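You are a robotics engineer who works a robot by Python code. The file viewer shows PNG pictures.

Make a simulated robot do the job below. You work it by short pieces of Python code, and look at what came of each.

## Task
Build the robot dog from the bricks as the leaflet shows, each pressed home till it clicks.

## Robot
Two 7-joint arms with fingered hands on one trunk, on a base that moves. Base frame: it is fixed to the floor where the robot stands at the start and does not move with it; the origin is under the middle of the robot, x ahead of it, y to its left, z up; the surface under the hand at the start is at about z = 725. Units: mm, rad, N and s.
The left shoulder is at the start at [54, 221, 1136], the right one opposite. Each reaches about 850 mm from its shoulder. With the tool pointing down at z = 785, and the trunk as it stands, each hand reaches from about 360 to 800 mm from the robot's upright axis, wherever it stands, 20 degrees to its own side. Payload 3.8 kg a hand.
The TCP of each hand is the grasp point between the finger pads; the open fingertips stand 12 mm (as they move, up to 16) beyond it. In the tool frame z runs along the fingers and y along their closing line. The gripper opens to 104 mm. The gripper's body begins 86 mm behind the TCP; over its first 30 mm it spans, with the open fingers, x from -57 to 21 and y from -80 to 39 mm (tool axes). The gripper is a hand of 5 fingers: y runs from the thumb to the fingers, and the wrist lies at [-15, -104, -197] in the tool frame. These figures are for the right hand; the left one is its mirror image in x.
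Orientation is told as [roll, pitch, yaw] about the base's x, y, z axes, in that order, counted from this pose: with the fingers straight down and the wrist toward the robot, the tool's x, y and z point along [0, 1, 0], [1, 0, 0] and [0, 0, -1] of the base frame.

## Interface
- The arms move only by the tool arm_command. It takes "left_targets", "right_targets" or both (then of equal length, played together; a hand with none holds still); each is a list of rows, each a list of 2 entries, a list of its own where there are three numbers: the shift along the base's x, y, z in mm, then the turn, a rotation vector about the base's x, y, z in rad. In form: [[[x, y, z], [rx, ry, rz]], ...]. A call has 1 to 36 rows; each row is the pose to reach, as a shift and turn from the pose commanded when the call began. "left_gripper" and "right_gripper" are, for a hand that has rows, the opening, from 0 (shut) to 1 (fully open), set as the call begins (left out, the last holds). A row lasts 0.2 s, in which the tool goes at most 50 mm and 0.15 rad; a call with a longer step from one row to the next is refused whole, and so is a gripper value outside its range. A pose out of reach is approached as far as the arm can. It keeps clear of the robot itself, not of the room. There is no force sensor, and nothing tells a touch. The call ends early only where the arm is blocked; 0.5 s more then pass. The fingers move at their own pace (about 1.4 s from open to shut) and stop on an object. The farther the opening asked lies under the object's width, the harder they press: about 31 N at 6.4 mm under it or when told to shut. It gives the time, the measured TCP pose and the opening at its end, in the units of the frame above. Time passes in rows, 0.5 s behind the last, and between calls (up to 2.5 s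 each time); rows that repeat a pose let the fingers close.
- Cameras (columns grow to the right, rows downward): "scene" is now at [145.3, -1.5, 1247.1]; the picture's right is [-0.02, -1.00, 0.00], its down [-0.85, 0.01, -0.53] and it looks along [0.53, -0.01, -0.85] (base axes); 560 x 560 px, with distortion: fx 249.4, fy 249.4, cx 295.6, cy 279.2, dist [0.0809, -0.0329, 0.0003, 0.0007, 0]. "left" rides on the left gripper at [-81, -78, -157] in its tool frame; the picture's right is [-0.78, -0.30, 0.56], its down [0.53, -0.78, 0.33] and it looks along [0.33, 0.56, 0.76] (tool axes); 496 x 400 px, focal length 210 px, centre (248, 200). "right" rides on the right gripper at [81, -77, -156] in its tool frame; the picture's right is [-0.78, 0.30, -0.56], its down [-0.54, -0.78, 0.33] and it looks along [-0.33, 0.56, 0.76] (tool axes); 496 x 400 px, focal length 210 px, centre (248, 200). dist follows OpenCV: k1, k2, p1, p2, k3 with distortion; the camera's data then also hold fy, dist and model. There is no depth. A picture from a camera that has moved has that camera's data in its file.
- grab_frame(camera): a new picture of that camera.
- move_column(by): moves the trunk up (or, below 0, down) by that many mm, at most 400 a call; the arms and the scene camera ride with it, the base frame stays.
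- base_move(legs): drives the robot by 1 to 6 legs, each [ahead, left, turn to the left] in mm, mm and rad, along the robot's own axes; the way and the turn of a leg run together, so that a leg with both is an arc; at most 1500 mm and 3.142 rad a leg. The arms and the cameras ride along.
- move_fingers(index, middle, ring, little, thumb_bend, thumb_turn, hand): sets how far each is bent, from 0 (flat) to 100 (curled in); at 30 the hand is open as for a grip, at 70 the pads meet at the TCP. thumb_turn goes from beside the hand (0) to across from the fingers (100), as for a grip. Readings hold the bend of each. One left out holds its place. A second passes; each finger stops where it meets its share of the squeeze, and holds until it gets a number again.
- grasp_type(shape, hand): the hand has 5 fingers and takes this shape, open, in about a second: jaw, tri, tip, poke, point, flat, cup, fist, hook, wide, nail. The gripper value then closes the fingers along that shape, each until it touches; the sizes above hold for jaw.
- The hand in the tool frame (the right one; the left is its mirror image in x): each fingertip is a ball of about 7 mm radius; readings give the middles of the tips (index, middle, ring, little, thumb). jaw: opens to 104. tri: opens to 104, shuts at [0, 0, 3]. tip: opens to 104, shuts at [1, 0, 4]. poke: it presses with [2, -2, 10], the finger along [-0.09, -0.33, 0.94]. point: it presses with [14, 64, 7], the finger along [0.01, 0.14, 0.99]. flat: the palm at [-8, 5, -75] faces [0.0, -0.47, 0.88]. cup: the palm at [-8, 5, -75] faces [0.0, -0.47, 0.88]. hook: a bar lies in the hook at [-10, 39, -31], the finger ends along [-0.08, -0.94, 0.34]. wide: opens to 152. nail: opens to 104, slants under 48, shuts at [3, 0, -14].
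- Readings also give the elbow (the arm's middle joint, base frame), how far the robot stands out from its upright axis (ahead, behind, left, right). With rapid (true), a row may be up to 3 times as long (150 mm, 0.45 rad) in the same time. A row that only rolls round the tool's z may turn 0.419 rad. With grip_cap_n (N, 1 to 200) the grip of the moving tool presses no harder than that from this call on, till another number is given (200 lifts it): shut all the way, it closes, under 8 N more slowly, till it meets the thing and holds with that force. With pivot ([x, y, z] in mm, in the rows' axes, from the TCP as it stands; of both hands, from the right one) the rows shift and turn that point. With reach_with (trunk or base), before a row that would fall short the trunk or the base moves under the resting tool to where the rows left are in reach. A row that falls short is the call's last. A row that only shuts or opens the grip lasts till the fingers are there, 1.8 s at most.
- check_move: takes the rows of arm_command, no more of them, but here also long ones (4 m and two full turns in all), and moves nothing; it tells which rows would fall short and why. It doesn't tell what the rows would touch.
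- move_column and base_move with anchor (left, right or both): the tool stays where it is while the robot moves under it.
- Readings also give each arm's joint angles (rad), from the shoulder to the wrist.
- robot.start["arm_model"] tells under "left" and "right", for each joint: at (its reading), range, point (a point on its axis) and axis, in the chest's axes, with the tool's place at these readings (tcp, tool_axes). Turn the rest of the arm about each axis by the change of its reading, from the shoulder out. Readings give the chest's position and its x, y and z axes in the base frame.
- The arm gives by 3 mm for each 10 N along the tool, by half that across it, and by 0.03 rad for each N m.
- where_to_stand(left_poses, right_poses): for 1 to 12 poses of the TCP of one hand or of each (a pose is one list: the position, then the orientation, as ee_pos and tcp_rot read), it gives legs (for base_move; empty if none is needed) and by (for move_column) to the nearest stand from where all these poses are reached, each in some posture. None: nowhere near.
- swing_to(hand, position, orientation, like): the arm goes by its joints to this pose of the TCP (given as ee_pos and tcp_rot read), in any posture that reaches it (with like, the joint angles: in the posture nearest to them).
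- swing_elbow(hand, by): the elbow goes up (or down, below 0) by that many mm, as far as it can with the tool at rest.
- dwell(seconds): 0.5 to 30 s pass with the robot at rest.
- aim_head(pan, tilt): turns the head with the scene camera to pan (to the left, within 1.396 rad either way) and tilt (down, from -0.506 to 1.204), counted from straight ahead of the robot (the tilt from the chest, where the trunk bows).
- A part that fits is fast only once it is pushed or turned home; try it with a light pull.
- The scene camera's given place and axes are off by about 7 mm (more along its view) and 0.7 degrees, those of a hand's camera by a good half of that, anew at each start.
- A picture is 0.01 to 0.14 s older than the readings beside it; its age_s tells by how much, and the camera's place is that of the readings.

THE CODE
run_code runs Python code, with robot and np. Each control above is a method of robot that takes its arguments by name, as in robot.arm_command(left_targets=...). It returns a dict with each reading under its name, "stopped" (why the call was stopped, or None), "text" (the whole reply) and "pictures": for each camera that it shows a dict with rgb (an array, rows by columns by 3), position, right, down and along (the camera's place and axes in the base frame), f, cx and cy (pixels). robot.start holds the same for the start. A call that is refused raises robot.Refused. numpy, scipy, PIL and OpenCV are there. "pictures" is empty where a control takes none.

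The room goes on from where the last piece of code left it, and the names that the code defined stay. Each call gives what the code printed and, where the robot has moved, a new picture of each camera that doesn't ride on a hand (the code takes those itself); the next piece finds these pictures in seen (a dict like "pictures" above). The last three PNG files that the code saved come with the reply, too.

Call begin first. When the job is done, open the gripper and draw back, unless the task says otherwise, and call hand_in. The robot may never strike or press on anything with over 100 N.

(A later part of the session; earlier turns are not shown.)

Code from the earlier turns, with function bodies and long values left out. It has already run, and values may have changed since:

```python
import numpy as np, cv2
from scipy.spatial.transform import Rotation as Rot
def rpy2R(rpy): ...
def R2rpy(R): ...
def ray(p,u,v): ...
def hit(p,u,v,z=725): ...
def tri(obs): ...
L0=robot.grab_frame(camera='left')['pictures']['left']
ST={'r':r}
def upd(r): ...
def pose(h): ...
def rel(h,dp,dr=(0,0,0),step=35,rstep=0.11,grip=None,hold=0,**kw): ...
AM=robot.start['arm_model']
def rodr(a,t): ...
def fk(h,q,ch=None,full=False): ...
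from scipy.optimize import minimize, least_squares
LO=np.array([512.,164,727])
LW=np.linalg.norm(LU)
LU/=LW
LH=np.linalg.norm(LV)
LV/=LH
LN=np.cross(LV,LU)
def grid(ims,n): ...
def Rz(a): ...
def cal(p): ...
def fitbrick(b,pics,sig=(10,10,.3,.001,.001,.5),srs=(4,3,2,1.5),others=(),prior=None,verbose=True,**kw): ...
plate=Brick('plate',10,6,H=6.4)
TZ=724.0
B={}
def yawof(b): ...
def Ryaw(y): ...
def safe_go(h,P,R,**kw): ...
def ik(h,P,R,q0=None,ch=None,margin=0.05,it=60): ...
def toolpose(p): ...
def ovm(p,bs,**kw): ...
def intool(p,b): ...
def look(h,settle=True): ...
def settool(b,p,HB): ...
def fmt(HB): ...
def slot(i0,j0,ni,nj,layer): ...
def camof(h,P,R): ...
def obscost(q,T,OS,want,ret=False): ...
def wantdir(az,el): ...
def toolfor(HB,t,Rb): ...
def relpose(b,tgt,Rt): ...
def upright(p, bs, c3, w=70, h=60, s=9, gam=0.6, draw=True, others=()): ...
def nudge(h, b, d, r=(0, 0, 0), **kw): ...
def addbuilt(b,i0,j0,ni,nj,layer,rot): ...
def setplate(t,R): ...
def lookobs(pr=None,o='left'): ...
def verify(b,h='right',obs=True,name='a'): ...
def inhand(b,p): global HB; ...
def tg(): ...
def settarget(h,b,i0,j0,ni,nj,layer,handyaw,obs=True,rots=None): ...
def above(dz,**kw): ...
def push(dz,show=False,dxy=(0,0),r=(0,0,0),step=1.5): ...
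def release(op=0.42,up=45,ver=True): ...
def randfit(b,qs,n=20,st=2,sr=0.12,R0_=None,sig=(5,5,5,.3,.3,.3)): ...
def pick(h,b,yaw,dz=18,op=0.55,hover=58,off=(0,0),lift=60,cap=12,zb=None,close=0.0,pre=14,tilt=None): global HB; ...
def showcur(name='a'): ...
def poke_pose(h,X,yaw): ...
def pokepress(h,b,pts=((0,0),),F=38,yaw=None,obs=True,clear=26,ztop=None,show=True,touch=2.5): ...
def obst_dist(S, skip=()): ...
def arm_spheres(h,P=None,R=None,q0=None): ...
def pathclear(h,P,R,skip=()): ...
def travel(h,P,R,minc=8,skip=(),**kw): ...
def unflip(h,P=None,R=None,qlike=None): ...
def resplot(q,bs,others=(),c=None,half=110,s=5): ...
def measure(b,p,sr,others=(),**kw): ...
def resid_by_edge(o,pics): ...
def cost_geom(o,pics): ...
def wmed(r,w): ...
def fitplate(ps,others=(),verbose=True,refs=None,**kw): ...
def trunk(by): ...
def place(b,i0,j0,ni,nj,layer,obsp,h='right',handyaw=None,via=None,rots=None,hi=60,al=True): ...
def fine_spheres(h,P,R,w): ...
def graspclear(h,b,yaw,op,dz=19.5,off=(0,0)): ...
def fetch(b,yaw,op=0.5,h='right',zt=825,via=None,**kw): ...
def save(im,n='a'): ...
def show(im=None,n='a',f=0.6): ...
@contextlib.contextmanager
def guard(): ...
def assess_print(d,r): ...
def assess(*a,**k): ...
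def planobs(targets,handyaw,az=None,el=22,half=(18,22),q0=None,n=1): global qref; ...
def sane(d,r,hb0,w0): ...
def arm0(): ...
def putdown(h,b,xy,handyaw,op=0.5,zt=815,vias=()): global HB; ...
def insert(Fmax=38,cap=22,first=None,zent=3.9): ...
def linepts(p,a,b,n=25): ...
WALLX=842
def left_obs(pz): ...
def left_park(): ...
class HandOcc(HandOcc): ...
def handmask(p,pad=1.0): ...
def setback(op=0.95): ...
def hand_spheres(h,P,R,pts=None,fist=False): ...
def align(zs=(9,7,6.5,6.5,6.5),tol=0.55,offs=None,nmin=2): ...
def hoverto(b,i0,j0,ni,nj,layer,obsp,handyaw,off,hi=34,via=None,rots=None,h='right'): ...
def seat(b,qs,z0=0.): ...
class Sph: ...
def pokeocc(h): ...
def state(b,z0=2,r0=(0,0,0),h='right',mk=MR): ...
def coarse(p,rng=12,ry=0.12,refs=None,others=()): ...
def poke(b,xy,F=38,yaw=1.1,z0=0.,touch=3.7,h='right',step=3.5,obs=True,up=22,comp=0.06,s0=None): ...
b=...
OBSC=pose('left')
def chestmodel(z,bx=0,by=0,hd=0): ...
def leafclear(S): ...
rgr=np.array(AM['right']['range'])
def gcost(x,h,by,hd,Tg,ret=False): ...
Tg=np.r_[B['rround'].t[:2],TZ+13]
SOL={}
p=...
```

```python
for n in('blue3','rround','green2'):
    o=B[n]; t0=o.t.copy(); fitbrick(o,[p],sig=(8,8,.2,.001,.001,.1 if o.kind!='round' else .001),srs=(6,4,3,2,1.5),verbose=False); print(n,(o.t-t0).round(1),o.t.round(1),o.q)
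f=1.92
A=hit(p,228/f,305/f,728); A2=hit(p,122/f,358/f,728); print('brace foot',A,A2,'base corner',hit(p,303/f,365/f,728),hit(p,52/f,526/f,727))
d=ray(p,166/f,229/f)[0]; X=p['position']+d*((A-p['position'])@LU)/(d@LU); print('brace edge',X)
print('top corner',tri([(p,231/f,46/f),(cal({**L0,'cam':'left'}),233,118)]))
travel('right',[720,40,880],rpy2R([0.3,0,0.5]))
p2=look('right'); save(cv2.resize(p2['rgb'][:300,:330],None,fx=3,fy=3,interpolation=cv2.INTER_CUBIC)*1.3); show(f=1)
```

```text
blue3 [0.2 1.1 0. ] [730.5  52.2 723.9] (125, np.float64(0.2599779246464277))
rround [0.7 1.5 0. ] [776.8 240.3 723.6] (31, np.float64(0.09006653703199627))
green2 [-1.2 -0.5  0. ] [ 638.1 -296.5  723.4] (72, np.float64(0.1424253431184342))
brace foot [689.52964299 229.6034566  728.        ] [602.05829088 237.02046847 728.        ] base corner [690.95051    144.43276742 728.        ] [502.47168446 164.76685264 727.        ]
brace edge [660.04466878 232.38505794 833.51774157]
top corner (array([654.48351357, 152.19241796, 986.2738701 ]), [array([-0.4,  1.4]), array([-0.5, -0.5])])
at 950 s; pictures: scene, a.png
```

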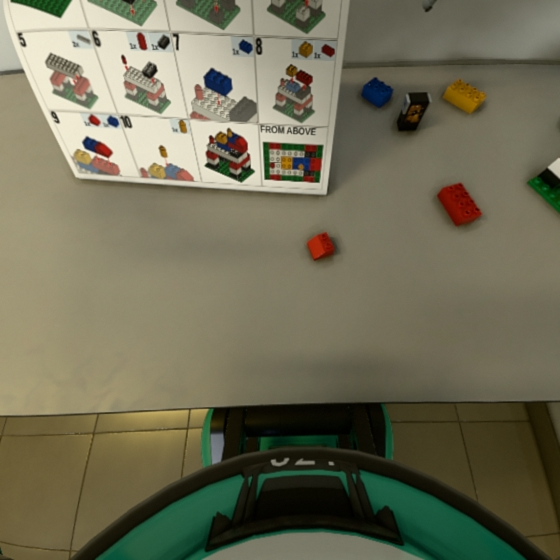

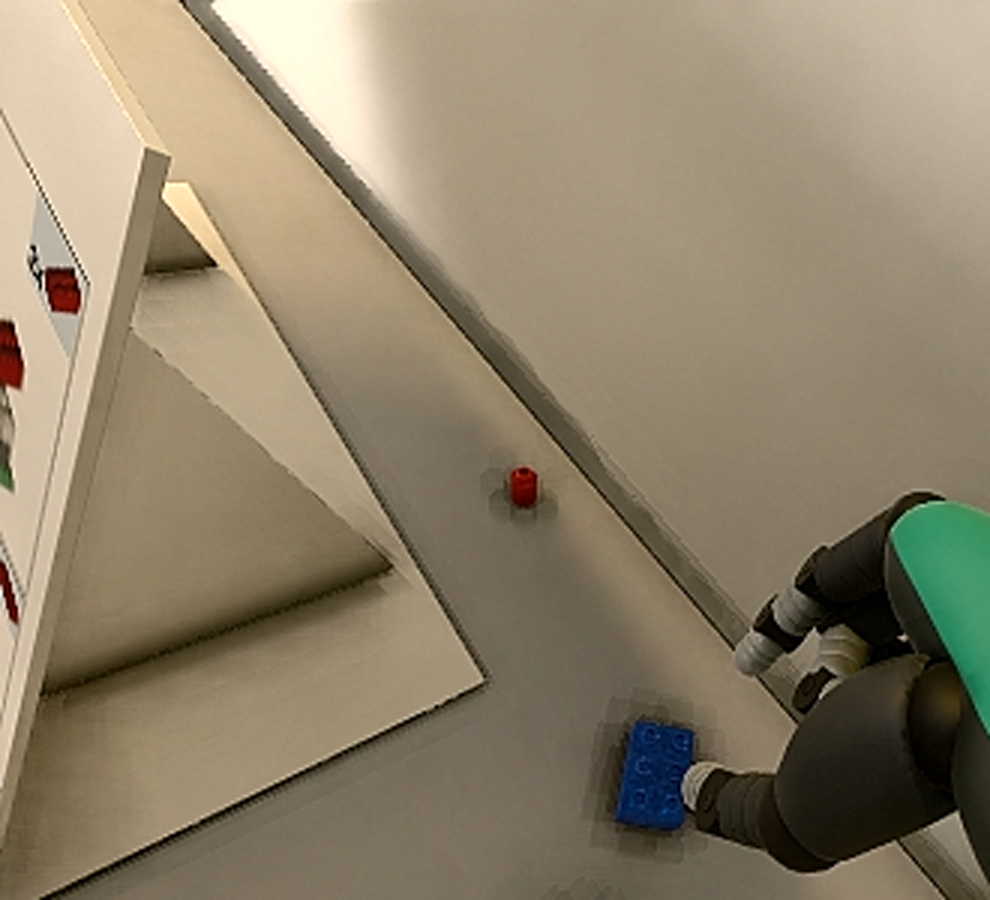

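```python
TF,e1=tri([(p,224/f,44/f),(p2,147/3,148/3)]); TB,e2=tri([(p,232/f,48/f),(p2,170/3,155/3)]); print(TF,e1,TB,e2)
d=ray(p2,133/3,330/3)[0]; A=hit(p2,391/3,570/3,728); AP=p2['position']+d*((A-p2['position'])@LU)/(d@LU); print('brace',A,AP)
BRf=hit(p,50/f,526/f,725); print(BRf)
LO=BRf.copy(); LV=TF-LO; LV-=LU*(LU@LV); LH=np.linalg.norm(LV); LV/=LH; LN=np.cross(LV,LU); print(LH,LN)
_od=obst_dist
def obst_dist(S,skip=()):
    out=_od(S,skip); pts=np.array([A+(AP-A)*u for u in np.linspace(0,1,25)])
    out.append(((np.linalg.norm(S[:,None,:3]-pts[None],axis=2).min(1)-S[:,3]).min(),'brace')); return sorted(out)
b=B['rround']; fitbrick(b,[p,p2],sig=(8,8,.2,.001,.001,.001),srs=(3,2,1.5))
def fullclear(P,R,w=30):
    q,e,pts=ik('right',P,R,margin=.05)
    arm=np.array([np.r_[pts[5]+(pts[4]-pts[5])*u,42] for u in(.2,.4,.6,.8,1)]+[np.r_[pts[3],72]])
    S=np.vstack([fine_spheres('right',P,R,w),arm]); lc=leafclear(S)
    return round(e,3),[(round(float(d)),n) for d,n in obst_dist(S,['rround'])[:4]],'leaf by sphere',lc[14:].round()
for e in ([0.42,0,0.25],[0.5,0.04,0.2],[0.55,0.05,0.15]):
    Rg=rpy2R(e); Pg=np.r_[b.t[:2],TZ+13]-Rg@[0,0,3.5]
    for dy,dz in((0,0),(-40,10),(-80,30),(-130,60)): print(e,dy,dz,*fullclear(Pg+Rz(e[2])@[0,dy,0]+[dy*.25,0,dz],Rg))
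```

```text
[651.29825862 150.77210785 988.46894028] [array([0.2, 0.8]), array([-0.4, -1.1])] [653.57914959 150.20029089 987.4789525 ] [array([0.1, 0.6]), array([-0.3, -0.8])]
brace [687.08540482 227.26079121 728.        ] [642.0567162  231.50878071 894.67115042]
[501.61868394 166.3526727  725.        ]
303.41473136041014 [-0.86450739  0.0815573   0.49595906]
rround [775.85 239.82 723.64] [-0.    -0.     0.139] sd [0.44 0.48 0.2 ] [0.001 0.001 0.001] n,med 61 0.2
[0.42, 0, 0.25] 0 0 0.001 [(7, 'backwall'), (19, 'leaflet'), (26, 'brace'), (89, 'blue3')] leaf by sphere [139.  90.  19.  17.  47.  20.  29.  53.  84. 120. 176.]
[0.42, 0, 0.25] -40 10 0.0 [(7, 'backwall'), (17, 'leaflet'), (45, 'brace'), (69, 'blue3')] leaf by sphere [137.  90.  38.  15.  45.  52.  66.  89. 117. 149. 197.]
[0.42, 0, 0.25] -80 30 0.001 [(7, 'backwall'), (10, 'leaflet'), (63, 'blue3'), (81, 'brace')] leaf by sphere [133.  95.  63.   8.  47.  85. 102. 123. 150. 179. 220.]
[0.42, 0, 0.25] -130 60 0.0 [(7, 'backwall'), (28, 'leaflet'), (52, 'blue3'), (102, 'box')] leaf by sphere [137. 112. 103.  27.  76. 128. 144. 164. 188. 214. 245.]
[0.5, 0.04, 0.2] 0 0 0.0 [(6, 'backwall'), (27, 'leaflet'), (37, 'brace'), (82, 'blue3')] leaf by sphere [143.  95.  27.  25.  53.  28.  34.  56.  86. 120. 175.]
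[0.5, 0.04, 0.2] -40 10 0.0 [(8, 'backwall'), (23, 'leaflet'), (57, 'brace'), (62, 'blue3')] leaf by sphere [140.  94.  46.  21.  50.  61.  73.  94. 121. 152. 198.]
[0.5, 0.04, 0.2] -80 30 0.001 [(10, 'backwall'), (16, 'leaflet'), (55, 'blue3'), (93, 'brace')] leaf by sphere [135. 100.  72.  14.  55.  94. 109. 130. 156. 184. 223.]
[0.5, 0.04, 0.2] -130 60 0.0 [(12, 'backwall'), (39, 'leaflet'), (51, 'blue3'), (97, 'box')] leaf by sphere [140. 118. 112.  38.  85. 138. 153. 173. 196. 221. 251.]
[0.55, 0.05, 0.15] 0 0 0.001 [(6, 'backwall'), (29, 'leaflet'), (41, 'brace'), (76, 'blue3')] leaf by sphere [144.  95.  29.  27.  55.  32.  40.  62.  92. 125. 179.]
[0.55, 0.05, 0.15] -40 10 0.0 [(10, 'backwall'), (24, 'leaflet'), (56, 'blue3'), (61, 'brace')] leaf by sphere [139.  94.  49.  22.  50.  65.  79. 101. 129. 160. 205.]
[0.55, 0.05, 0.15] -80 30 0.001 [(14, 'backwall'), (16, 'leaflet'), (48, 'blue3'), (86, 'box')] leaf by sphere [134. 100.  75.  14.  57. 100. 117. 138. 165. 194. 233.]
[0.55, 0.05, 0.15] -130 60 0.0 [(19, 'backwall'), (43, 'leaflet'), (50, 'blue3'), (90, 'box')] leaf by sphere [138. 119. 116.  42.  88. 144. 162. 182. 207. 233. 263.]
at 950 s; pictures: none, as the robot has not moved
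```

```python
eg=[0.55,0.05,0.15]; Rg=rpy2R(eg)
def rway(dy,dz):
    Pg=np.r_[b.t[:2],TZ+12.5]-Rg@[0,0,3.5]; return Pg+Rz(eg[2])@[0,dy,0]+[dy*.18,0,dz]
def go_checked(P,R,minc=8,**kw):
    P0,R0_=pose('right'); rv=Rot.from_matrix(R@R0_.T).as_rotvec(); worst=[]
    for u in np.linspace(0.15,1,6):
        e,cl,_,_=fullclear(P0+(P-P0)*u,Rot.from_rotvec(rv*u).as_matrix()@R0_); worst+=[c for c in cl if c[1]!='backwall' or c[0]<3]
    if min(worst)[0]<minc: raise RuntimeError(str(sorted(worst)[:3]))
    return safe_go('right',P,R,quiet=True,**kw)
with guard():
    go_checked(rway(-180,95),Rg,step=25)
    go_checked(rway(-130,45),Rg,step=20)
    go_checked(rway(-80,15),Rg,step=12)
    go_checked(rway(-40,8),Rg,step=10)
    print(ST['r']['right_elbow'],ST['r']['right_joint angles'],ST['r']['right_width'],fullclear(*pose('right')))
    p=look('right'); fitbrick(b,[p],sig=(4,4,.2,.001,.001,.001),srs=(4,3,2,1.5))
    save(np.hstack([cv2.resize(p['rgb'],(595,480)),ovm(p,[b],half=40,s=6)]))
show(f=1)
```

```text
[382.3, -41.3, 906.9] [1.566, 0.213, -0.963, 0.745, 1.292, -0.934, 0.351] 29.7 (np.float64(0.0), [(8, 'backwall'), (28, 'leaflet'), (54, 'blue3'), (63, 'brace')], 'leaf by sphere', array([142.,  98.,  52.,  26.,  54.,  67.,  80., 101., 127., 158., 203.]))
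rround [776.82 240.11 723.64] [-0.     0.     0.139] sd [0.25 0.25 0.2 ] [0.001 0.001 0.001] n,med 32 0.27
at 956 s; pictures: scene, a.png
```

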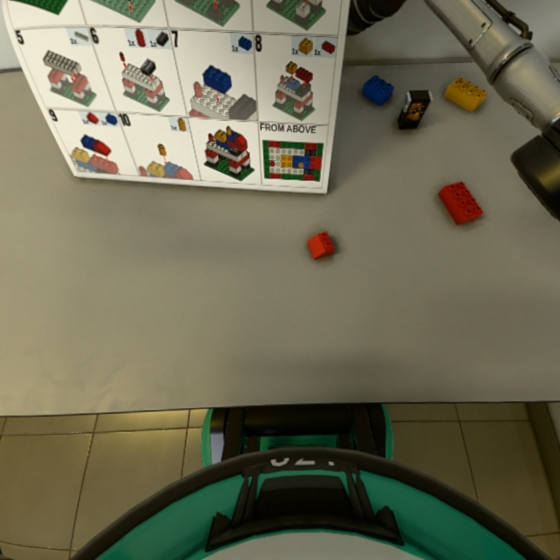

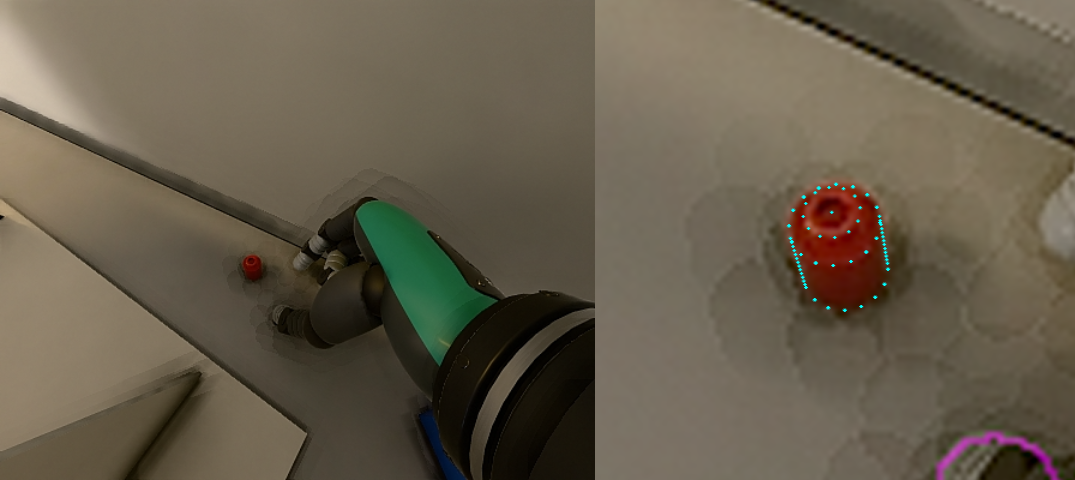

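```python
import inspect
print(pose('right'))
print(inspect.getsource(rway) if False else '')
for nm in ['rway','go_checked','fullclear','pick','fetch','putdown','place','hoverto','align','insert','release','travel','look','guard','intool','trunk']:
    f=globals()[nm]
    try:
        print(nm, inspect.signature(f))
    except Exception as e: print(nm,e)
print(b)
print(ST['r'].keys())
with guard():
    p=look('right')
    ovm(p,[b]) if False else None
show(p['rgb'],'a',2)
```

```text
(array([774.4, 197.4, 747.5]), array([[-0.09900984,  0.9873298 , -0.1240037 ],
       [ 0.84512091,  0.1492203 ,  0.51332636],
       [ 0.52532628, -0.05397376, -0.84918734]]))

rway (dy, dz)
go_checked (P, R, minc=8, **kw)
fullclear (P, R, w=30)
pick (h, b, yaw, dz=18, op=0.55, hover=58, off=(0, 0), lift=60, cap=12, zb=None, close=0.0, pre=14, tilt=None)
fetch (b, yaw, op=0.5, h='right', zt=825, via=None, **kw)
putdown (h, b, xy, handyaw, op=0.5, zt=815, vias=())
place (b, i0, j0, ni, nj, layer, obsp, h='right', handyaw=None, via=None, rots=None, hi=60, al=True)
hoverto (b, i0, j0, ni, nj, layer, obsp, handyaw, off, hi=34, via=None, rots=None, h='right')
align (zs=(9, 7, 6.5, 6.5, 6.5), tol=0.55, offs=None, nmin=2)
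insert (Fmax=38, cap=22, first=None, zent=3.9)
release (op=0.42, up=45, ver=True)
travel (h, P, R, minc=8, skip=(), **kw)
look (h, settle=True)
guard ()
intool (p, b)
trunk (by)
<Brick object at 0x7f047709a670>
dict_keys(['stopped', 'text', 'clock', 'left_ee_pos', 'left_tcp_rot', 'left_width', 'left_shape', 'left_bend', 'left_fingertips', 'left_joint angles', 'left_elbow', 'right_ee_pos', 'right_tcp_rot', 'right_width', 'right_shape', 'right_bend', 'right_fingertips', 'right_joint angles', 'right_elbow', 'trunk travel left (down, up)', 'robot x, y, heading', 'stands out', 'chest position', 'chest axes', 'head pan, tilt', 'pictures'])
at 957 s; pictures: scene, a.png
```

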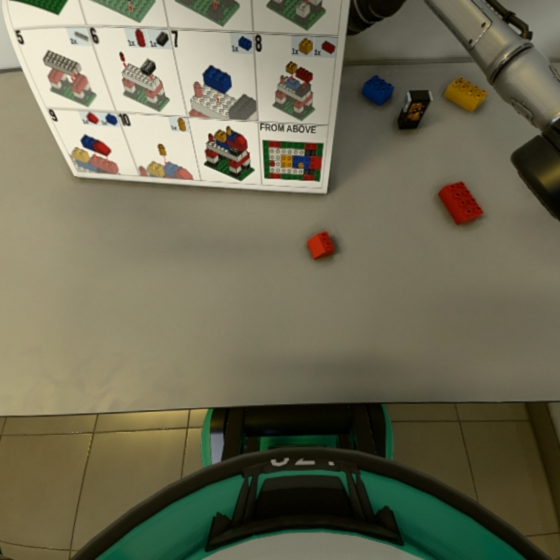

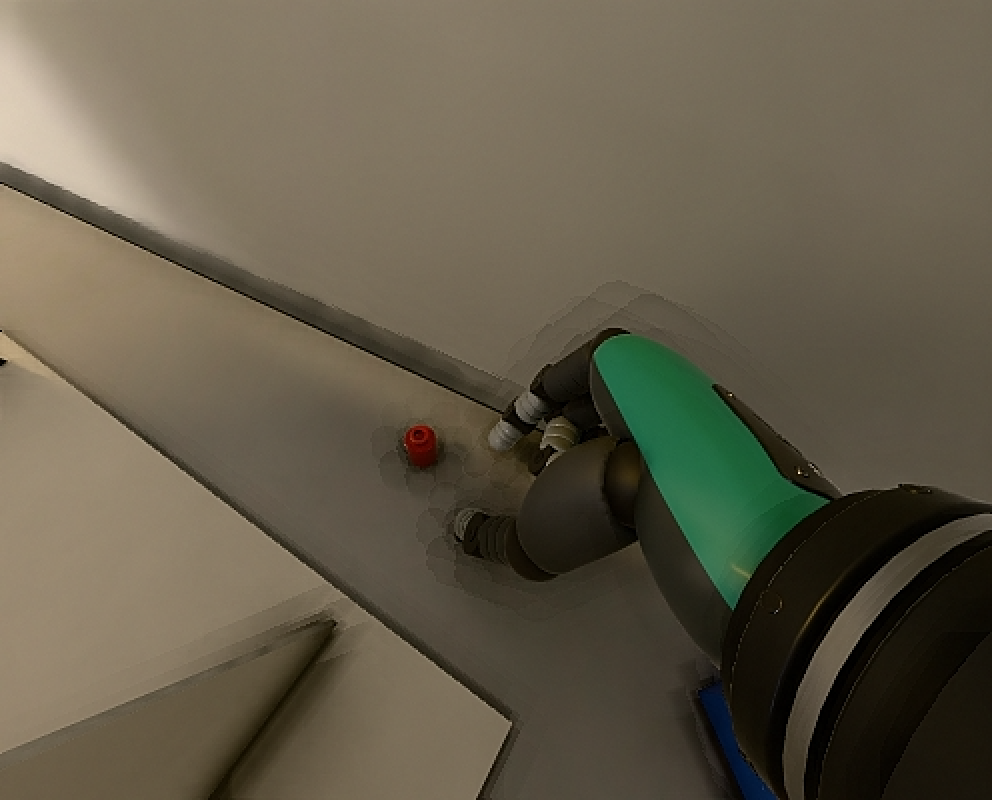

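```python
print(vars(b))
print(ST['r']['right_fingertips'],ST['r']['right_width'],ST['r']['right_bend'])
print(rway(0,0),rway(0,4),rway(-40,8))
```

```text
{'name': 'rround', 'nx': 1, 'ny': 1, 'kind': 'round', '_H': None, 't': array([776.82022512, 240.1057865 , 723.64343321]), 'R': array([[ 0.99039703, -0.13825239,  0.00001003],
       [ 0.13825239,  0.99039703,  0.00000552],
       [-0.0000107 , -0.00000408,  1.        ]]), 'sd': array([0.25372798, 0.24672524, 0.19973189, 0.00099968, 0.00099969, 0.001     ]), 'M': [{'L': array([[ 1.45898059,  7.33479072, 19.2       ],
       [-1.45898059,  7.33479072, 19.2       ],
       [-4.15482519,  6.21813532, 19.2       ],
       [-6.21813532,  4.15482519, 19.2       ],
       [-7.33479072, -1.45898059, 19.2       ],
       [-6.21813532, -4.15482519, 19.2       ],
       [-4.15482519, -6.21813532, 19.2       ],
       [-1.45898059, -7.33479072, 19.2       ],
       [ 1.45898059, -7.33479072, 19.2       ],
       [ 4.15482519, -6.21813532, 19.2       ],
       [ 6.21813532, -4.15482519, 19.2       ],
       [ 7.33479072, -1.45898059, 19.2       ],
       [ 3.99261667, -6.49612478,  1.5       ],
       [ 3.99261667, -6.49612478,  3.525     ],
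       [ 3.99261667, -6.49612478,  5.55      ],
       [ 3.99261667, -6.49612478,  7.575     ],
       [ 3.99261667, -6.49612478,  9.6       ],
       [ 3.99261667, -6.49612478, 11.625     ],
       [ 3.99261667, -6.49612478, 13.65      ],
       [ 3.99261667, -6.49612478, 15.675     ],
       [ 3.99261667, -6.49612478, 17.7       ],
       [-4.94238604,  5.80632803,  1.5       ],
       [-4.94238604,  5.80632803,  3.525     ],
       [-4.94238604,  5.80632803,  5.55      ],
       [-4.94238604,  5.80632803,  7.575     ],
       [-4.94238604,  5.80632803,  9.6       ],
       [-4.94238604,  5.80632803, 11.625     ],
       [-4.94238604,  5.80632803, 13.65      ],
       [-4.94238604,  5.80632803, 15.675     ],
       [-4.94238604,  5.80632803, 17.7       ],
       [ 0.        ,  0.        , 23.7       ],
       [ 0.        ,  0.        , 23.7       ]]), 'n': array([[-0.7856884 , -0.61862245],
       [-0.96420046, -0.26517442],
       [-0.98560178,  0.16908323],
       [-0.81380417,  0.5811392 ],
       [-0.14085414,  0.99003036],
       [ 0.21334948,  0.97697595],
       [ 0.53634959,  0.84399592],
       [ 0.80528602,  0.59288652],
       [ 0.97395654,  0.22673479],
       [ 0.97811191, -0.20807951],
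       [ 0.79574417, -0.60563291],
       [ 0.48811991, -0.87277658],
       [ 0.98610388, -0.1661299 ],
       [ 0.98610388, -0.1661299 ],
       [ 0.98610388, -0.1661299 ],
       [ 0.98610388, -0.1661299 ],
       [ 0.98610388, -0.1661299 ],
       [ 0.98610388, -0.1661299 ],
       [ 0.98610388, -0.1661299 ],
       [ 0.98610388, -0.1661299 ],
       [ 0.98610388, -0.1661299 ],
       [ 0.95436171, -0.29865319],
       [ 0.95436171, -0.29865319],
       [ 0.95436171, -0.29865319],
       [ 0.95436171, -0.29865319],
       [ 0.95436171, -0.29865319],
       [ 0.95436171, -0.29865319],
       [ 0.95436171, -0.29865319],
       [ 0.95436171, -0.29865319],
       [ 0.95436171, -0.29865319],
       [ 1.        ,  0.        ],
       [ 0.        ,  1.        ]]), 'uv': array([[203.35537707, 215.49650489],
       [202.33051098, 217.96521878],
       [202.46754623, 220.42878217],
       [203.12088183, 222.81264866],
       [207.68413603, 225.69126802],
       [210.69556527, 225.70066243],
       [213.63408532, 224.74082973],
       [215.72516898, 222.58206283],
       [217.28497814, 220.11075972],
       [217.04816219, 217.30908781],
       [215.87373351, 214.88348984],
       [213.81294176, 213.04796254],
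       [217.31772966, 225.01493226],
       [217.36930725, 224.20008871],
       [217.35161616, 223.38460516],
       [217.33699308, 222.55601086],
       [217.29832739, 221.71858023],
       [217.28179168, 220.86423244],
       [217.26020786, 219.9972346 ],
       [217.34448757, 219.09857983],
       [217.25586777, 218.21489982],
       [204.09539132, 228.48300489],
       [203.8306508 , 227.7237384 ],
       [203.6541908 , 226.92381638],
       [203.39686165, 226.13586693],
       [203.02022051, 225.37160583],
       [202.60111003, 224.60666203],
       [202.30631724, 223.78850739],
       [203.04039336, 222.63373075],
       [202.74658039, 221.78560707],
       [208.81226633, 216.81175062],
       [208.81226633, 216.81175062]]), 'w': array([1.62379057, 1.58836075, 1.56925163, 1.58368018, 0.79721364, 1.09408965, 1.04920348, 0.89296059, 1.58257463, 1.55539336, 1.56331599, 1.59760113,
       0.55651074, 0.6921761 , 0.88253587, 1.06636046, 1.07464412, 1.08305748, 1.09160362, 1.10028571, 1.109107  , 0.35726631, 0.64755452, 0.98891086,
       1.07249657, 1.0809404 , 1.08951824, 1.09823331, 1.10708892, 1.11608852, 2.85714286, 2.85714286]), 'e': array([19, 20, 21, 22, 24, 25, 26, 27, 28, 29, 30, 31, 32, 32, 32, 32, 32, 32, 32, 32, 32, 33, 33, 33, 33, 33, 33, 33, 33, 33, -1, -1])}], 'q': (32, np.float64(0.27312988259439064))}
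[[0.0, 24.2, 3.9], [-9.1, -3.6, -47.2], [-25.2, -6.8, -55.3], [-36.6, -7.7, -62.2], [0.3, -24.3, 3.0]] 29.7 [56.0, 93.0, 95.0, 96.0, 59.0, 100.0]
[777.2410631  238.3192091  739.48010681] [777.2410631  238.3192091  743.48010681] [776.0185884  198.76836598 747.48010681]
at 957 s; pictures: none, as the robot has not moved
```

```python
def rfit(sig=3):
    p=look('right'); b.t[2]=TZ; b.R=Rz(yawof(b)); fitbrick(b,[p],sig=(sig,sig,.2,.001,.001,.001),srs=(3,2,1.5)); return p
with guard():
    go_checked(rway(-18,5),Rg,step=8)
    p=rfit(); print('tool',fmt(intool(p,b)))
    im1=ovm(p,[b],half=55,s=5)
    print(fullclear(rway(0,2),Rg))
    go_checked(rway(0,3),Rg,step=6,minc=6)
    p=rfit(); print('tool',fmt(intool(p,b)), pose('right')[0], toolpose(p)[0])
    show(p['rgb'],'b',2)
    save(grid([im1,ovm(p,[b],half=55,s=5)],2))
```

```text
rround [778.38 239.78 724.01] [-0.    -0.     0.139] sd [0.23 0.19 0.2 ] [0.001 0.001 0.001] n,med 34 0.25
tool ('t', [6.33, 4.46, 28.01], 'rpy', [-0.545, -0.049, 0.013])
(np.float64(0.0), [(4, 'backwall'), (30, 'leaflet'), (43, 'brace'), (78, 'blue3')], 'leaf by sphere', array([145.,  96.,  30.,  28.,  56.,  33.,  40.,  61.,  90., 123., 177.]))
rround [777.11 239.48 724.02] [0.    0.    0.139] sd [0.23 0.17 0.2 ] [0.001 0.001 0.001] n,med 35 0.34
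tool ('t', [-8.41, -1.0, 15.78], 'rpy', [-0.551, -0.046, 0.018]) [778.3 239.3 742.8] [779.12291687 238.6821149  741.80025937]
at 960 s; pictures: scene, b.png, a.png
```

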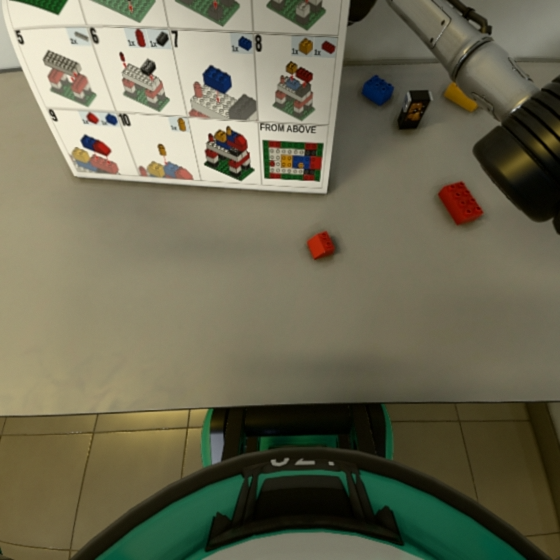

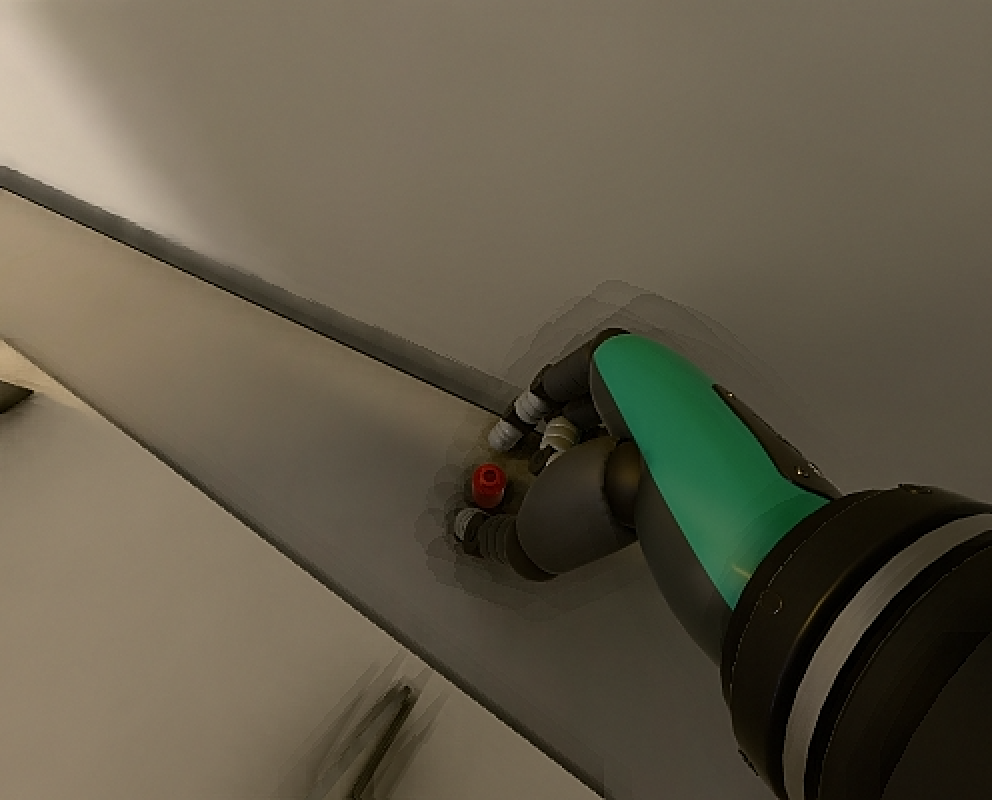

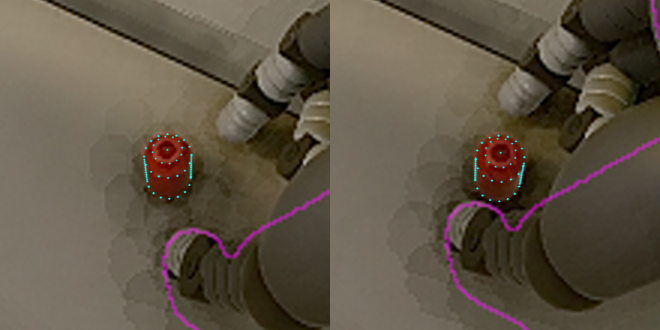

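```python
with guard():
    for k in range(3):
        Pc,Rc=toolpose(p); mid=Pc+Rc@[0.5,0,4]
        e=np.r_[b.t[:2],TZ+12]-mid; print('e',e.round(2))
        if np.linalg.norm(e[:2])<0.7 and abs(e[2])<1: break
        rel('right',e*0.85,step=3); p=rfit()
    HB=intool(p,b); print('before',fmt(HB))
    im1=ovm(p,[b],half=45,s=6)
    r=rel('right',[0,0,0],grip=0.0,hold=8,grip_cap_n=6); print(r['right_width'],r['right_fingertips'],r['stopped'])
    p=look('right'); im2=ovm(p,[b],half=45,s=6)
    save(grid([im1,im2],2))
```

```text
e [-1.49 -1.67 -2.66]
rround [777.   238.91 724.01] [-0.    -0.     0.139] sd [0.26 0.18 0.2 ] [0.001 0.001 0.001] n,med 34 0.25
e [-0.39 -0.33 -0.03]
before ('t', [-6.02, 0.15, 14.11], 'rpy', [-0.551, -0.046, 0.019])
12.8 [[-1.4, 12.8, 4.2], [-7.2, -2.2, -58.9], [-25.0, -4.3, -66.0], [-36.3, -4.5, -70.3], [0.4, -13.5, 3.0]] None
at 964 s; pictures: scene, a.png
```

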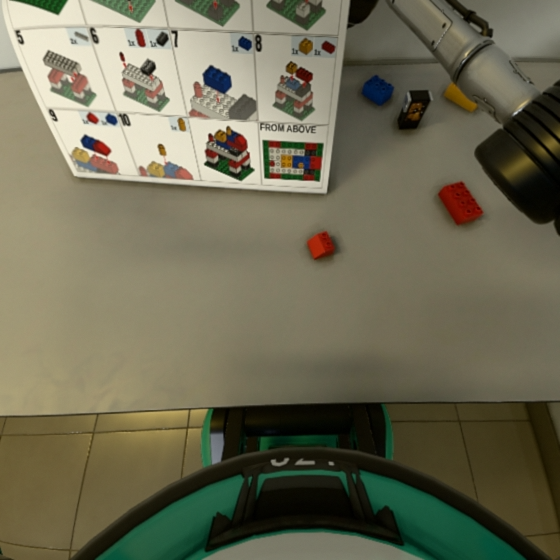

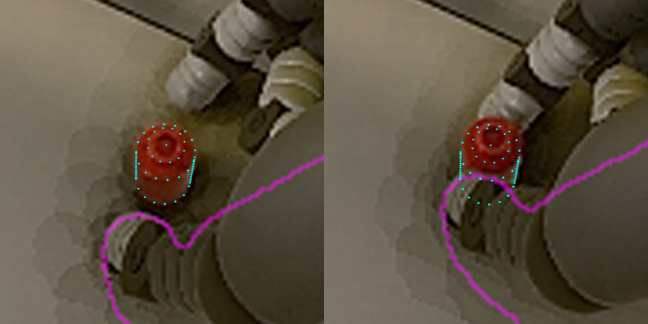

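```python
with guard():
    rel('right',[0,0,8],step=4)
    p=look('right'); settool(b,p,HB)
    fitbrick(b,[p],sig=(2,2,1,.15,.15,.001),srs=(4,3,2,1.5)); HB=intool(p,b); print(fmt(HB),ST['r']['right_width'],ST['r']['right_fingertips'])
    save(grid([ovm(p,[b],half=45,s=7,draw=False),ovm(p,[b],half=45,s=7)],2))
```

```text
rround [775.88 238.46 732.79] [ 0.05  -0.068  0.136] sd [1.42 0.64 0.97] [0.04  0.083 0.001] n,med 30 0.19
('t', [-5.95, -0.54, 14.0], 'rpy', [-0.502, -0.105, 0.053]) 12.8 [[-1.4, 12.8, 4.2], [-7.2, -2.2, -58.9], [-25.0, -4.3, -66.0], [-36.3, -4.5, -70.3], [0.4, -13.5, 3.0]]
at 965 s; pictures: scene, a.png
```

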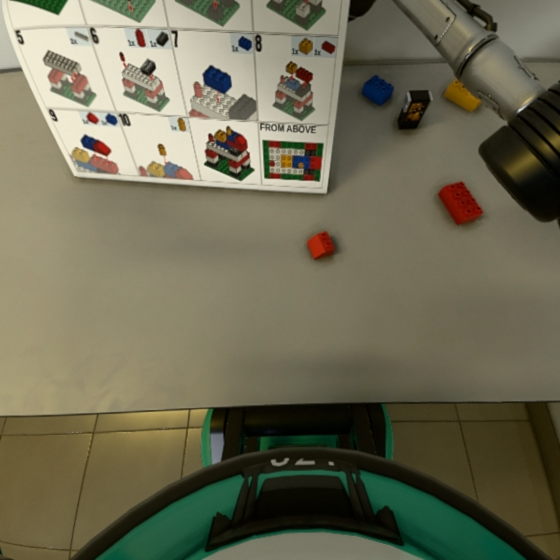

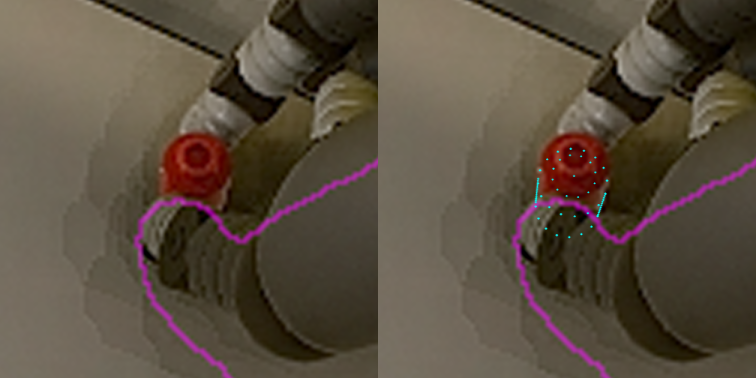

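```python
bt=b.t.copy(); b.t=np.array([777.,238.9,TZ]); WP=[rway(-40,9),rway(-80,15),rway(-130,45),rway(-180,95)]; b.t=bt
print(np.round(WP,1))
ims=[]
with guard():
    for k,P in enumerate(WP[:2]):
        go_checked(P,Rg,step=8,minc=6)
        p=look('right'); settool(b,p,HB); print(ST['r']['right_width'],ST['r']['right_fingertips'][0],ST['r']['right_fingertips'][4])
        ims+=[ovm(p,[b],half=45,s=6,draw=False),ovm(p,[b],half=45,s=6)]
        if ST['r']['right_width']<11: break
    save(grid(ims,2)); show(p['rgb'],'b',2)
```

```text
[[776.2 197.6 748.5]
 [775.  158.  754.5]
 [773.4 108.6 784.5]
 [771.9  59.1 834.5]]
12.8 [-1.4, 12.8, 4.2] [0.4, -13.5, 3.0]
12.8 [-1.4, 12.8, 4.2] [0.4, -13.5, 3.0]
at 969 s; pictures: scene, b.png, a.png
```

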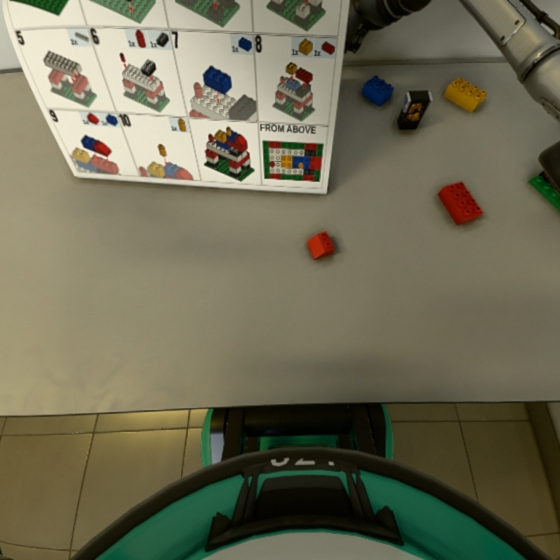

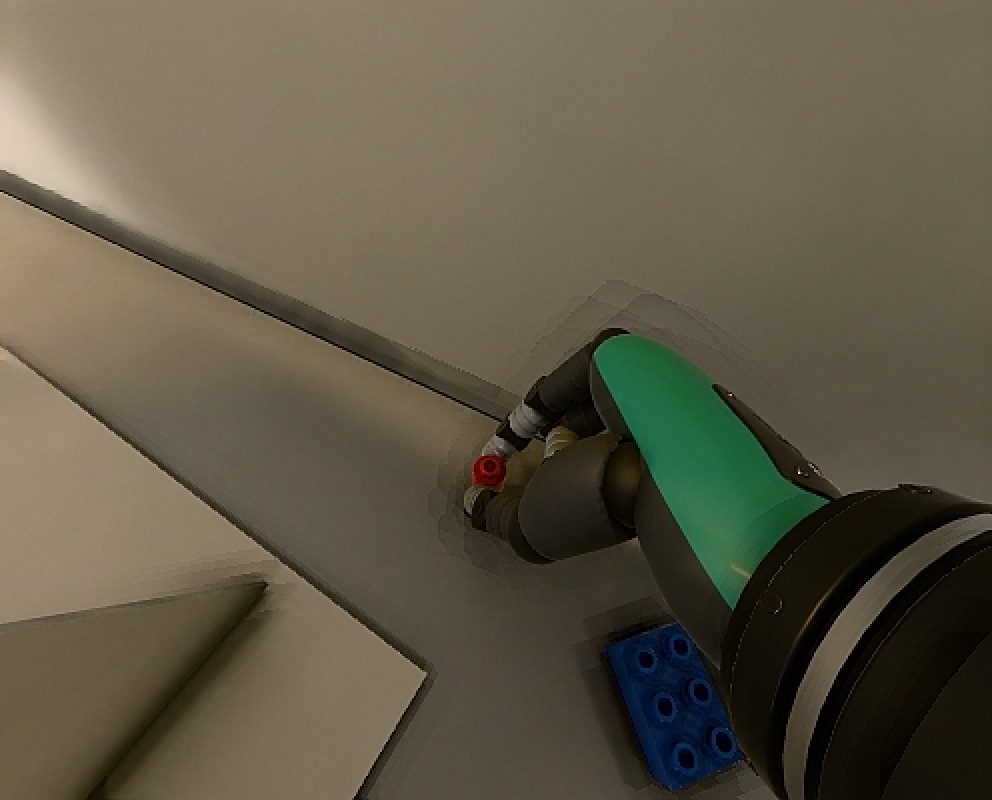

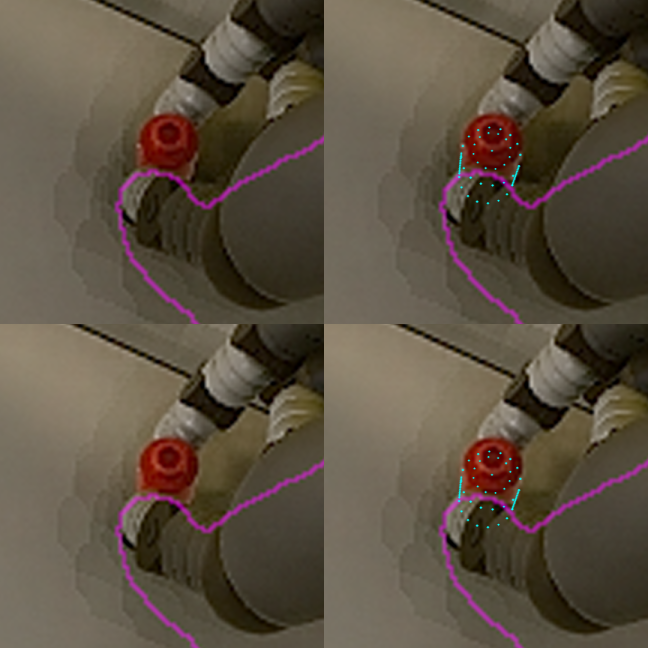

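```python
ims=[]
with guard():
    for k,P in enumerate(WP[2:]):
        print(fullclear(P,Rg)[:2])
        go_checked(P,Rg,step=10,minc=6)
        p=look('right'); settool(b,p,HB); print(ST['r']['right_width'],ST['r']['right_fingertips'][0],ST['r']['right_fingertips'][4])
        ims+=[ovm(p,[b],half=45,s=6,draw=False),ovm(p,[b],half=45,s=6)]
        if ST['r']['right_width']<11: break
    save(grid(ims,2)); show(p['rgb'],'b',2)
print(pose('right'),pose('left'),ST['r']['right_joint angles'],ST['r']['chest position'],ST['r']['stands out'])
```

```text
(np.float64(0.001), [(9, 'backwall'), (38, 'blue3'), (49, 'leaflet'), (91, 'box')])
12.8 [-1.4, 12.8, 4.2] [0.4, -13.5, 3.0]
(np.float64(0.001), [(11, 'backwall'), (77, 'blue3'), (95, 'box'), (99, 'leaflet')])
12.8 [-1.4, 12.8, 4.2] [0.4, -13.5, 3.0]
(array([772. ,  60.3, 834.1]), array([[-0.10502143,  0.98717999, -0.12019221],
       [ 0.84587702,  0.15222823,  0.51119335],
       [ 0.52293649, -0.04798157, -0.85102009]])) (array([420.6, 668.9, 920.5]), array([[ 0.1028118 ,  0.99469571,  0.00318973],
       [ 0.99469882, -0.10281751,  0.00168095],
       [ 0.00199999,  0.003     , -0.9999935 ]])) [1.644, 0.457, -0.846, 0.826, 1.407, -1.161, 0.208] [68.5, 222.2, 1003.3] [826.0, 316.0, 537.0, 403.0]
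at 974 s; pictures: scene, b.png, a.png
```

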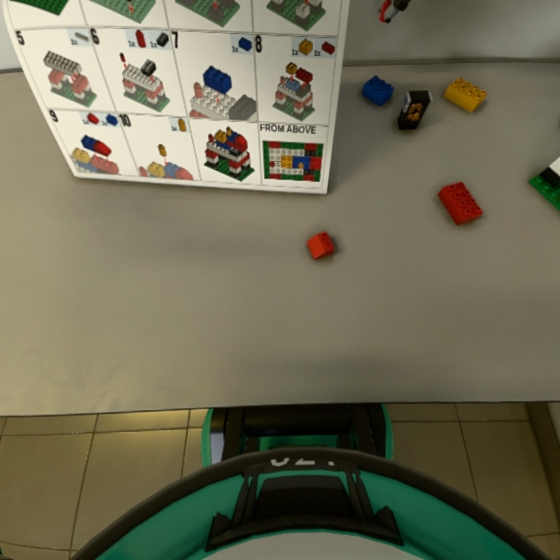

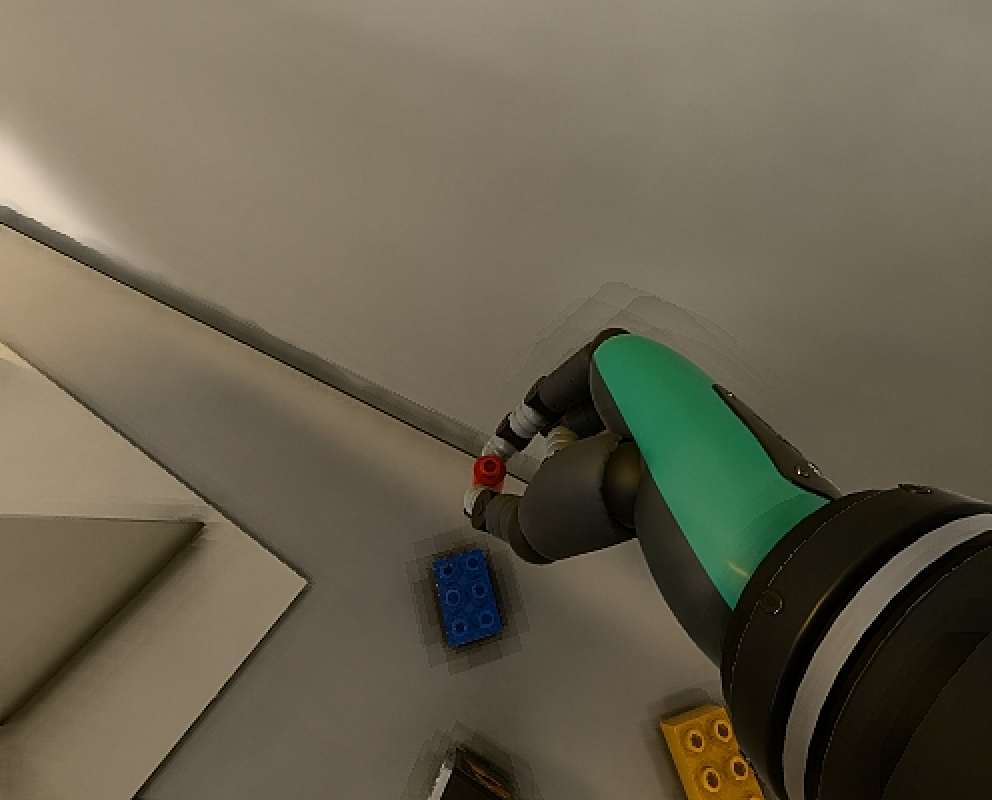

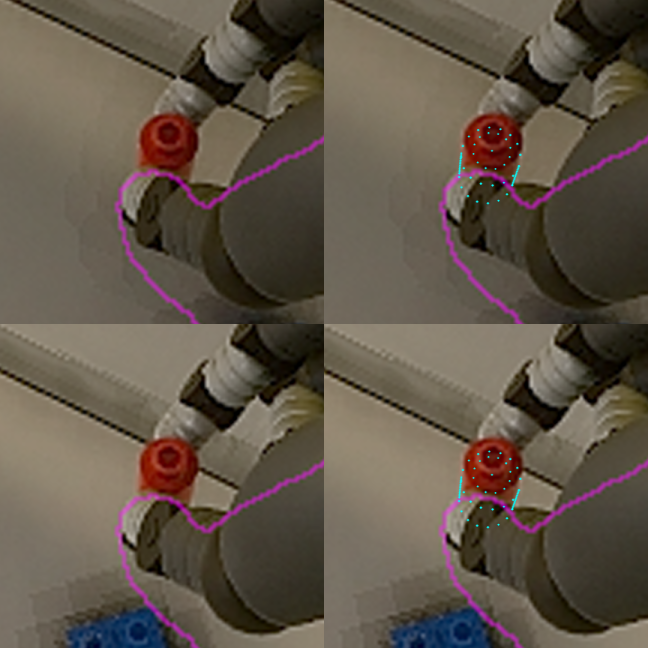

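```python
with guard():
    for P in ([740,20,880],[640,0,900],[540,20,920]):
        print(P,fullclear(np.array(P,float),Rg)[:2], ik('right',np.array(P,float),Rg)[2][3].round())
```

```text
[740, 20, 880] (np.float64(0.0), [(43, 'backwall'), (103, 'box'), (107, 'white8b'), (117, 'red6b')]) [ 352. -151.  942.]
[640, 0, 900] (np.float64(0.0), [(96, 'box'), (129, 'white8b'), (137, 'red6b'), (142, 'leaflet')]) [ 279. -227.  928.]
[540, 20, 920] (np.float64(0.0), [(125, 'leaflet'), (131, 'box'), (168, 'red4'), (188, 'white8a')]) [ 210. -270.  948.]
at 974 s; pictures: a.png
```

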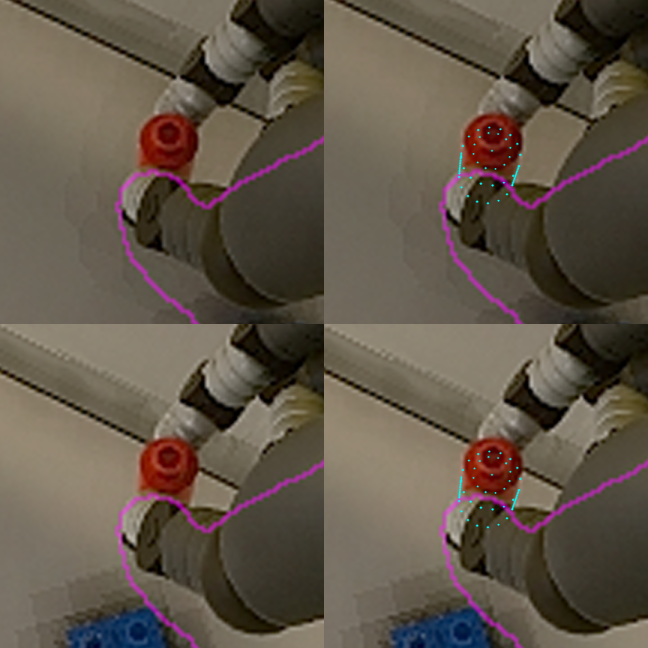

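```python
with guard():
    go_checked(np.array([740,20,880.]),Rg,step=15)
    go_checked(np.array([640,0,910.]),Rg,step=20)
    for k in range(2):
        r=upd(robot.move_column(by=90,anchor='right')); print(r['stopped'],r['chest position'],r['right_ee_pos'],r['left_ee_pos'],r['right_width'],r['right_elbow'],r['right_joint angles'])
    p=look('right'); settool(b,p,HB); save(grid([ovm(p,[b],half=45,s=6,draw=False),ovm(p,[b],half=45,s=6)],2))
```

```text
None [29.3, 222.4, 1103.4] [640.2, 0.8, 907.2] [421.5, 669.2, 1009.3] 12.8 [249.9, -212.4, 1012.0] [1.253, 0.894, -0.864, 1.403, 1.541, -1.084, 0.354]
None [-2.2, 221.1, 1198.1] [639.7, 1.1, 907.4] [420.6, 669.2, 1098.6] 12.8 [238.5, -180.2, 1084.2] [1.08, 0.75, -0.927, 1.141, 1.567, -0.939, 0.147]
at 981 s; pictures: scene, a.png
```

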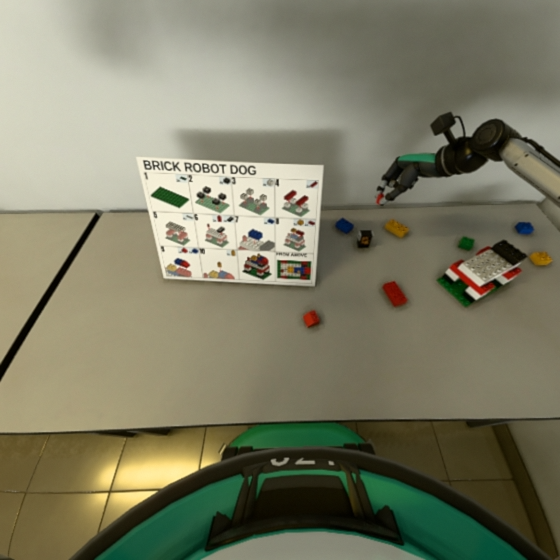

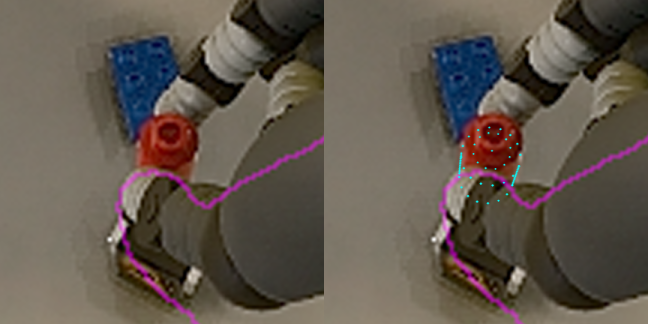

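```python
with guard():
    r=upd(robot.base_move(legs=[[0,-222,0]])); print(r['stopped'],r['robot x, y, heading'],r['right_ee_pos'],r['left_ee_pos'],r['right_width'],r['stands out'])
    p=look('right'); settool(b,p,HB); show(p['rgb'],'b',2)
    save(grid([ovm(p,[b],half=45,s=6,draw=False),ovm(p,[b],half=45,s=6)],2))
```

```text
None [2.6, 0.8, 0.0] [638.7, -220.4, 907.9] [420.8, 449.7, 1100.4] 12.6 [694.0, 316.0, 568.0, 475.0]
at 984 s; pictures: scene, b.png, a.png
```

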